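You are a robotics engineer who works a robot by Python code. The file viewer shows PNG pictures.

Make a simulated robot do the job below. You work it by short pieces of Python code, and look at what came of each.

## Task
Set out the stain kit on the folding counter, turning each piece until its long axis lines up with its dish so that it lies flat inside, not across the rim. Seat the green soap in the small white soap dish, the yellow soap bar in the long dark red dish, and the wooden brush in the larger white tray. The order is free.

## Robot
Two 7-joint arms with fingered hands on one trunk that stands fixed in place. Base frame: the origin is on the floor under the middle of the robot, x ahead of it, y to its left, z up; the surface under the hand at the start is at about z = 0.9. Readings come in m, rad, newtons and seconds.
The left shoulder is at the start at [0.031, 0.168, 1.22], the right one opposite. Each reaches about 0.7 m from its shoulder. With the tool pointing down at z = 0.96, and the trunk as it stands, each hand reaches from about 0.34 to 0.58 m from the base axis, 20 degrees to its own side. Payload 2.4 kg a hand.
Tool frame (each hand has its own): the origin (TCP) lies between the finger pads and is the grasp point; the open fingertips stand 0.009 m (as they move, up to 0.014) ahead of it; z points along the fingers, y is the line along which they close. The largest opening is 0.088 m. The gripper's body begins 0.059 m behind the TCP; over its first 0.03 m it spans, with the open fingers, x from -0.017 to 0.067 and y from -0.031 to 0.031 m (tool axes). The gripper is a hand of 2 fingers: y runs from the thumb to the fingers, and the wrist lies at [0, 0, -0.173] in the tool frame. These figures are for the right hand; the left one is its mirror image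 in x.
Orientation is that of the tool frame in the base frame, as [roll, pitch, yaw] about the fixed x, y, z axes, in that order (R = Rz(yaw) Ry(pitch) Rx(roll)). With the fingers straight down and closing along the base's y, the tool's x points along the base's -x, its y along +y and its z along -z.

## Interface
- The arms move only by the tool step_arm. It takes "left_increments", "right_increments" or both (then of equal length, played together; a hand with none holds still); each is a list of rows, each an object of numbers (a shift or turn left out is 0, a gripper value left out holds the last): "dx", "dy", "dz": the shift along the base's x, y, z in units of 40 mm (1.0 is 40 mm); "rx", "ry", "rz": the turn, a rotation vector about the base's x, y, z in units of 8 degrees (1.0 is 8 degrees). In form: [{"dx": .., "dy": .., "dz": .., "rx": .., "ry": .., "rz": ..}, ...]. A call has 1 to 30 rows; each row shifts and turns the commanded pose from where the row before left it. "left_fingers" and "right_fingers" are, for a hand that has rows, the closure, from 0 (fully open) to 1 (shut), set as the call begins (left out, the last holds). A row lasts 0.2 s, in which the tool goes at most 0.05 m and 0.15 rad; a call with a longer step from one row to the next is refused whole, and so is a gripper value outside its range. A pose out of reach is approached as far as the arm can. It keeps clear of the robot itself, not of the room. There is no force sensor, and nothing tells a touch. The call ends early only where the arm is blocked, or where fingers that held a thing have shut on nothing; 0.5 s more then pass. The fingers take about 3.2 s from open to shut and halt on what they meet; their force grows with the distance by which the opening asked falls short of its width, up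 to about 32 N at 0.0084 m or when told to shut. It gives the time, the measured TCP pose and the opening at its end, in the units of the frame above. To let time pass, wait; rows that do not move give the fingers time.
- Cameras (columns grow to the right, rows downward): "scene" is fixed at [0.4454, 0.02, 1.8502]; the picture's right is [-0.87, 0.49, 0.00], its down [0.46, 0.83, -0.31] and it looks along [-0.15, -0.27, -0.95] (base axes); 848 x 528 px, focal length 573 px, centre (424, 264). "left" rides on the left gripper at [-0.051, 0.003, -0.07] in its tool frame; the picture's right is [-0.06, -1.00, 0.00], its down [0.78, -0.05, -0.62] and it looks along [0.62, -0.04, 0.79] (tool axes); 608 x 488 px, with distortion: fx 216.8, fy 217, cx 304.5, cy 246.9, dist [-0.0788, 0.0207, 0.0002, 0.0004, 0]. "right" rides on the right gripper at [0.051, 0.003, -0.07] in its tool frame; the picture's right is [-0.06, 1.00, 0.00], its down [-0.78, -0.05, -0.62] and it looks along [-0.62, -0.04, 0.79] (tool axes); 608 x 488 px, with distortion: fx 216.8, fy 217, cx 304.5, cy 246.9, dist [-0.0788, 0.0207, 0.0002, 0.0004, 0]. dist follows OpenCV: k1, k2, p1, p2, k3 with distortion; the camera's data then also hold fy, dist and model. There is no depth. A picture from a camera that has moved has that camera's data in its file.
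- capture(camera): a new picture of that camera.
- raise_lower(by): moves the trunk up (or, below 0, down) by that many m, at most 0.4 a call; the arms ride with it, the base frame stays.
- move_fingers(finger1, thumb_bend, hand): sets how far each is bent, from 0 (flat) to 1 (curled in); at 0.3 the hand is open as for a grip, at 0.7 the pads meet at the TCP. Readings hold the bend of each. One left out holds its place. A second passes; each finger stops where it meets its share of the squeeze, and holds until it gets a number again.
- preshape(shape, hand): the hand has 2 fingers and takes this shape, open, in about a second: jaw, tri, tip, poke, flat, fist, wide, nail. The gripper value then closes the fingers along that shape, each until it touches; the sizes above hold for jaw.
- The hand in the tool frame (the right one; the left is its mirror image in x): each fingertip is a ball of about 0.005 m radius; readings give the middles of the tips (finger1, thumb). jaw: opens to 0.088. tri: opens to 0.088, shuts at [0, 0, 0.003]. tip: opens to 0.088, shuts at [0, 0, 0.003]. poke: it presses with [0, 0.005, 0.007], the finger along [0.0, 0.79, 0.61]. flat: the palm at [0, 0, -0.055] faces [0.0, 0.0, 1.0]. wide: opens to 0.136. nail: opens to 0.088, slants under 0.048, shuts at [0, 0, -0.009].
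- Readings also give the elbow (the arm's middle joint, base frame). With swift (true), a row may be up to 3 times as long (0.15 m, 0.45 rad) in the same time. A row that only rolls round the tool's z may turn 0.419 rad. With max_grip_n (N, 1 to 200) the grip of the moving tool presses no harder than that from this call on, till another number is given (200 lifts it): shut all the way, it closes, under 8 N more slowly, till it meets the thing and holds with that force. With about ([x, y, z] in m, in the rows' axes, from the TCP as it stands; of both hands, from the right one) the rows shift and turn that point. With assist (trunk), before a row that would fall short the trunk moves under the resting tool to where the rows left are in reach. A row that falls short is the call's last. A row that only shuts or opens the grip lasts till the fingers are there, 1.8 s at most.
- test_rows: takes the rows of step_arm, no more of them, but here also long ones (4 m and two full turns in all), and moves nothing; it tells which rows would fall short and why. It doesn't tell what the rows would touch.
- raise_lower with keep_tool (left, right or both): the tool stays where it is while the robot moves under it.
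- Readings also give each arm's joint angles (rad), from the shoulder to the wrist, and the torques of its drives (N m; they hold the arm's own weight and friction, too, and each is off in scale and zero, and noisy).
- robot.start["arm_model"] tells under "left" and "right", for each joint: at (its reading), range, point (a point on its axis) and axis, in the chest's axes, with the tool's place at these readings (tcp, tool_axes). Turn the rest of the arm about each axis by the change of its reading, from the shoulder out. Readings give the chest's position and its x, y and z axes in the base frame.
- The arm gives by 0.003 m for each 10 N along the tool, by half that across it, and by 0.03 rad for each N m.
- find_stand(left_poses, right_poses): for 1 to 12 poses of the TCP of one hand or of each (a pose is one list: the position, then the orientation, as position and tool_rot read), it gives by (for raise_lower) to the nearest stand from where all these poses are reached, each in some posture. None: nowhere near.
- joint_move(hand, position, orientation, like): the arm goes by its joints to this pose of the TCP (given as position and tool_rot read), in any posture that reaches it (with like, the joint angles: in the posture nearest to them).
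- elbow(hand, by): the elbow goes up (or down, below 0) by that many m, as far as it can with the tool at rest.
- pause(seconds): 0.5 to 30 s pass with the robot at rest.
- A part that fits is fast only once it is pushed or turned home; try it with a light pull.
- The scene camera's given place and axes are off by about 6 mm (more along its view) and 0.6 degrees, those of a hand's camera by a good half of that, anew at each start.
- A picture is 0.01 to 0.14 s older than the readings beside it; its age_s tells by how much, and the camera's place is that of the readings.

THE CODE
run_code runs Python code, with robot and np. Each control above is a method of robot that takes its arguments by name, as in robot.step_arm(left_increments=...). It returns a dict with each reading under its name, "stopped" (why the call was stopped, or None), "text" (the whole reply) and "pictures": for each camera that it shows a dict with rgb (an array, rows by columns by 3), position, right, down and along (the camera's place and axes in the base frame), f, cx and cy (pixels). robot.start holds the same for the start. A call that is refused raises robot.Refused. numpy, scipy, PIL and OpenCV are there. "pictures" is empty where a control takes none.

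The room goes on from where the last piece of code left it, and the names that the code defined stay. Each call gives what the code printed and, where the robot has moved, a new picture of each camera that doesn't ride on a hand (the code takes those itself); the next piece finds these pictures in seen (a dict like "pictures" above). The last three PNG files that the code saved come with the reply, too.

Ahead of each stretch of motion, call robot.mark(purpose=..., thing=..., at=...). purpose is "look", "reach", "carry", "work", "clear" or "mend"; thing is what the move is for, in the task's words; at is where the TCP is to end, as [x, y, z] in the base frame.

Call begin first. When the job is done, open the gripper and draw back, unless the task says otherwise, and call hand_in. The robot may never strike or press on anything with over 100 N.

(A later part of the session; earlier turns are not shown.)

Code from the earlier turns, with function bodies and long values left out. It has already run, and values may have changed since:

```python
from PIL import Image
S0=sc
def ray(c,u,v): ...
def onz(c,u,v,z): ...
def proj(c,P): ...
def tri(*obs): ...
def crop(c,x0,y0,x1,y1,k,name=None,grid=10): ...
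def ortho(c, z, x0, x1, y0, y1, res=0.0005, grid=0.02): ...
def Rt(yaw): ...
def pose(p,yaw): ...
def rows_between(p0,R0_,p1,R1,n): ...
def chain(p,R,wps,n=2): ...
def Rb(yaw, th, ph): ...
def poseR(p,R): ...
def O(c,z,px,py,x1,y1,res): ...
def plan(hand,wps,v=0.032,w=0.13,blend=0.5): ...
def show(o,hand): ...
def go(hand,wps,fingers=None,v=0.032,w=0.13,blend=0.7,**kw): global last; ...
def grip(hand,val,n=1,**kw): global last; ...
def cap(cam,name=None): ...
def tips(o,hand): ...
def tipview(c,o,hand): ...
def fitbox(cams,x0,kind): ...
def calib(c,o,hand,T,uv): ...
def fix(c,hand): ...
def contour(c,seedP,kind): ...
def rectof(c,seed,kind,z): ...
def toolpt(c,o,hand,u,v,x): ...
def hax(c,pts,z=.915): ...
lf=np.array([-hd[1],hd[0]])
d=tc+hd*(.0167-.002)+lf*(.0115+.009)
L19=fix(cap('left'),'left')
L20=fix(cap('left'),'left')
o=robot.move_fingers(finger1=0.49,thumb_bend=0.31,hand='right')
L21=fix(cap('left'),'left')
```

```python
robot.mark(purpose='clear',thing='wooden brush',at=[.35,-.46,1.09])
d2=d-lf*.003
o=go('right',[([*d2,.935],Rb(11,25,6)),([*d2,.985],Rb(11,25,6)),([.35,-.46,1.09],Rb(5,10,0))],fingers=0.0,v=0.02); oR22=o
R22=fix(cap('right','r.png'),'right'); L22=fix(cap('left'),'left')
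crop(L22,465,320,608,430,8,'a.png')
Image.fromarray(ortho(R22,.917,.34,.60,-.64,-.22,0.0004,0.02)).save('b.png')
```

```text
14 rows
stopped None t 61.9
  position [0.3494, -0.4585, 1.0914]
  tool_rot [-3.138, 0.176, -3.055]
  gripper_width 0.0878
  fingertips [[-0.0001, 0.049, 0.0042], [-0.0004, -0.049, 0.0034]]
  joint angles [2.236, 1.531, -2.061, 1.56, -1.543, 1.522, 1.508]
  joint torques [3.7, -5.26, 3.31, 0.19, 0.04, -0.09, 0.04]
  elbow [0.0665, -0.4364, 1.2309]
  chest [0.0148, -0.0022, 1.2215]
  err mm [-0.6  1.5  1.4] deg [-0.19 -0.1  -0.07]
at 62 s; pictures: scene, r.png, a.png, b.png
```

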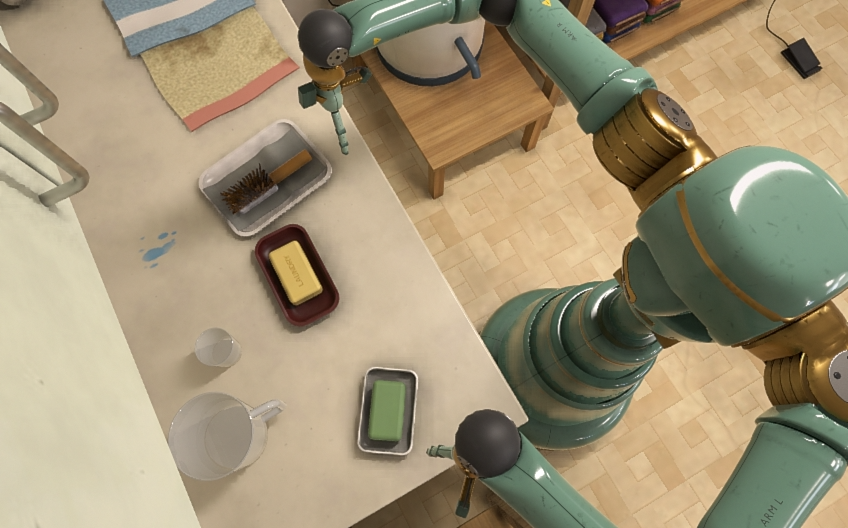

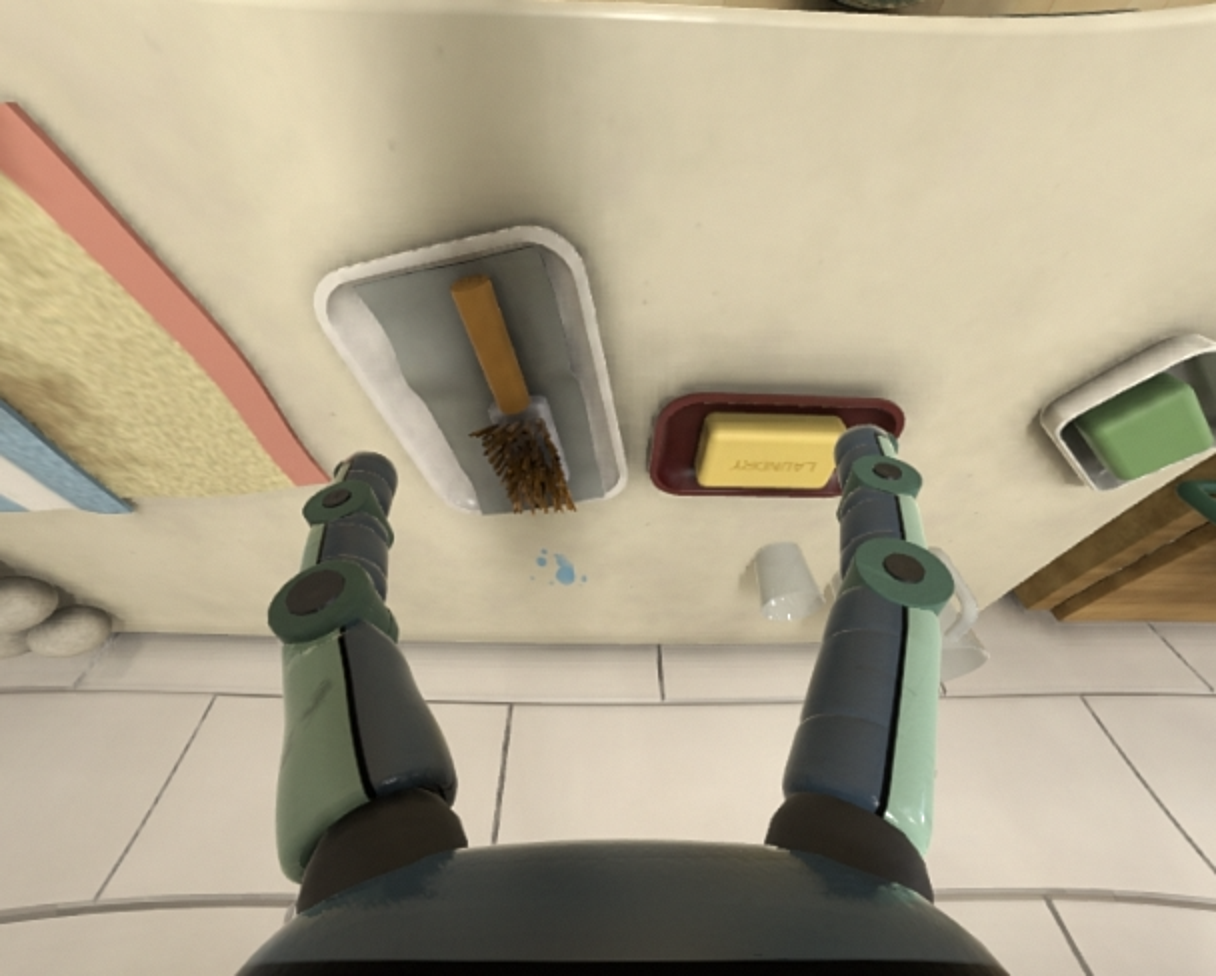

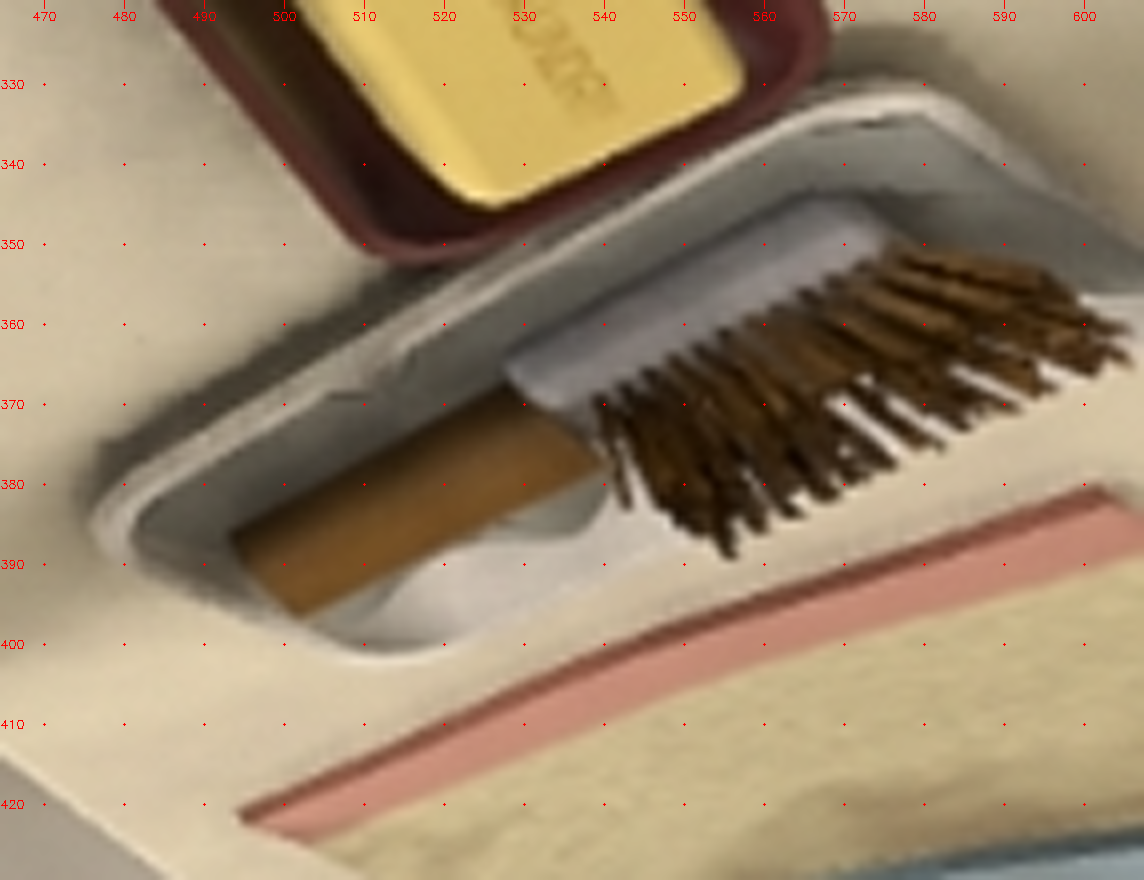

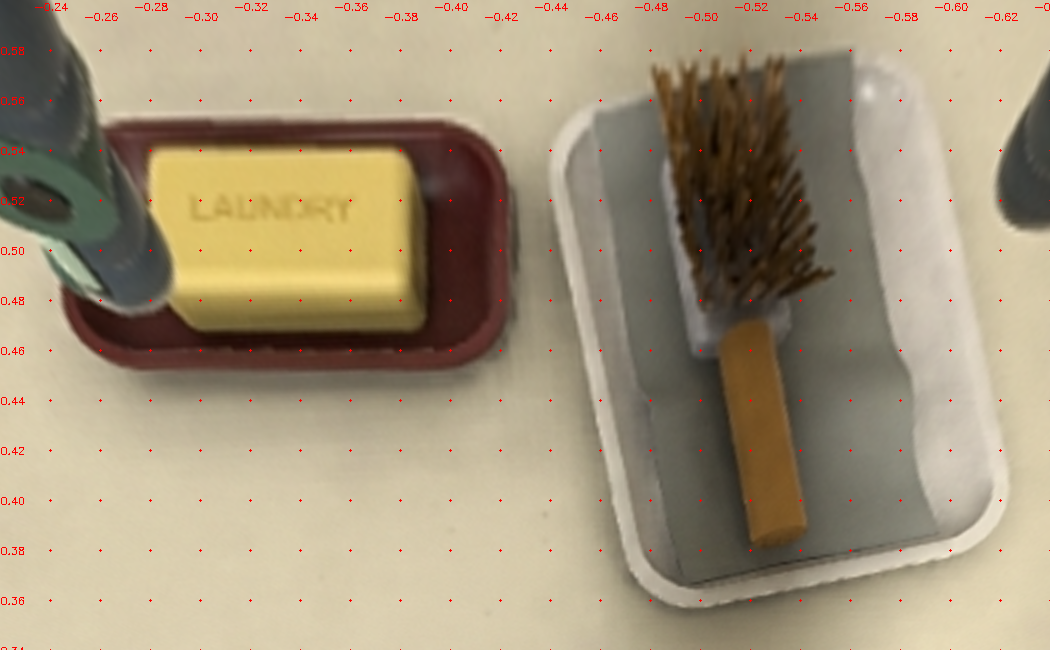

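```python
S9=seen['scene']
Image.fromarray(ortho(S9,.922,.33,.60,-.65,.04,0.00055,0)).save('a.png')
Image.fromarray(np.clip(np.abs(S9['rgb'].astype(int)-S0['rgb'])*3,0,255).astype(np.uint8)).save('b.png')
print(rectof(S9,[.468,-.063,.93],'g',.925),rectof(S9,[.498,-.336,.93],'y',.928))
print('handle top, end',tri((R22,236,144.5),(L22,502,396.5)),'handle top, root',tri((R22,257,207),(L22,539.5,378)))
```

```text
((466.41693115234375, -62.144309997558594), (90.87947082519531, 52.69017791748047), 55.59919357299805) ((496.2270812988281, -336.6264343261719), (109.28623962402344, 60.14052200317383), 89.9183349609375)
handle top, end (array([ 0.3829, -0.5268,  0.927 ]), [0.0017, 0.0017]) handle top, root (array([ 0.4603, -0.5148,  0.928 ]), [0.0032, 0.0032])
at 62 s; pictures: a.png, b.png
```

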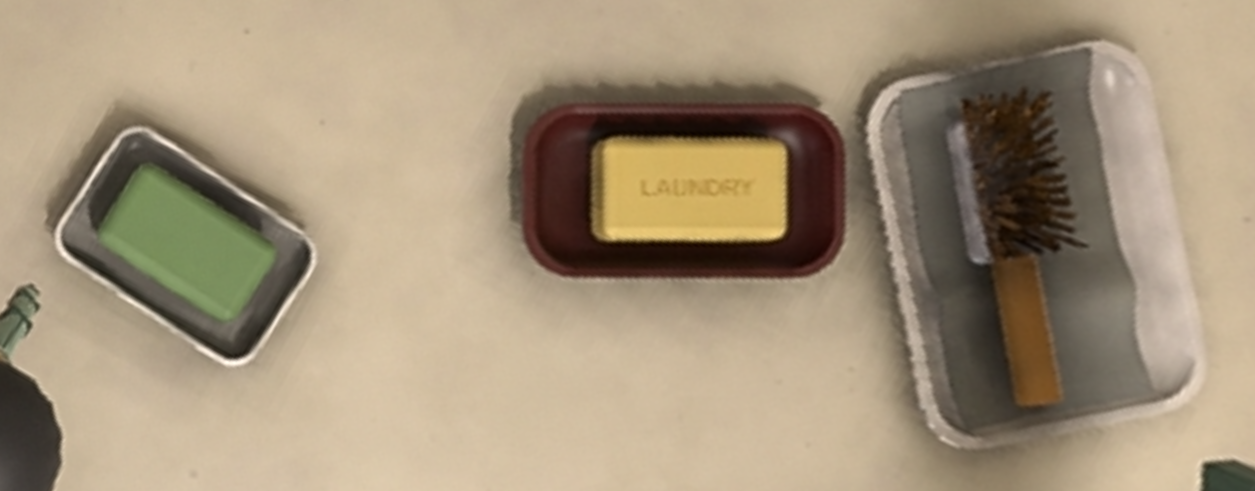

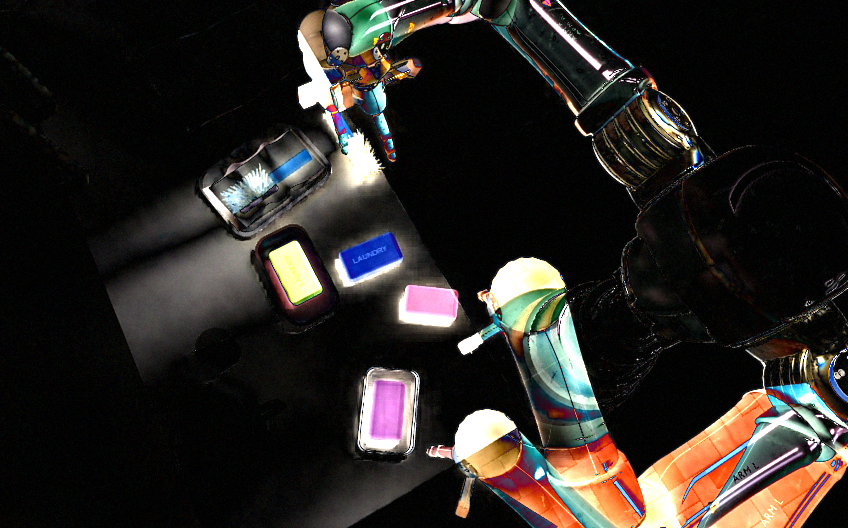

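Request:
hand_in()

```text
Handed in.
```

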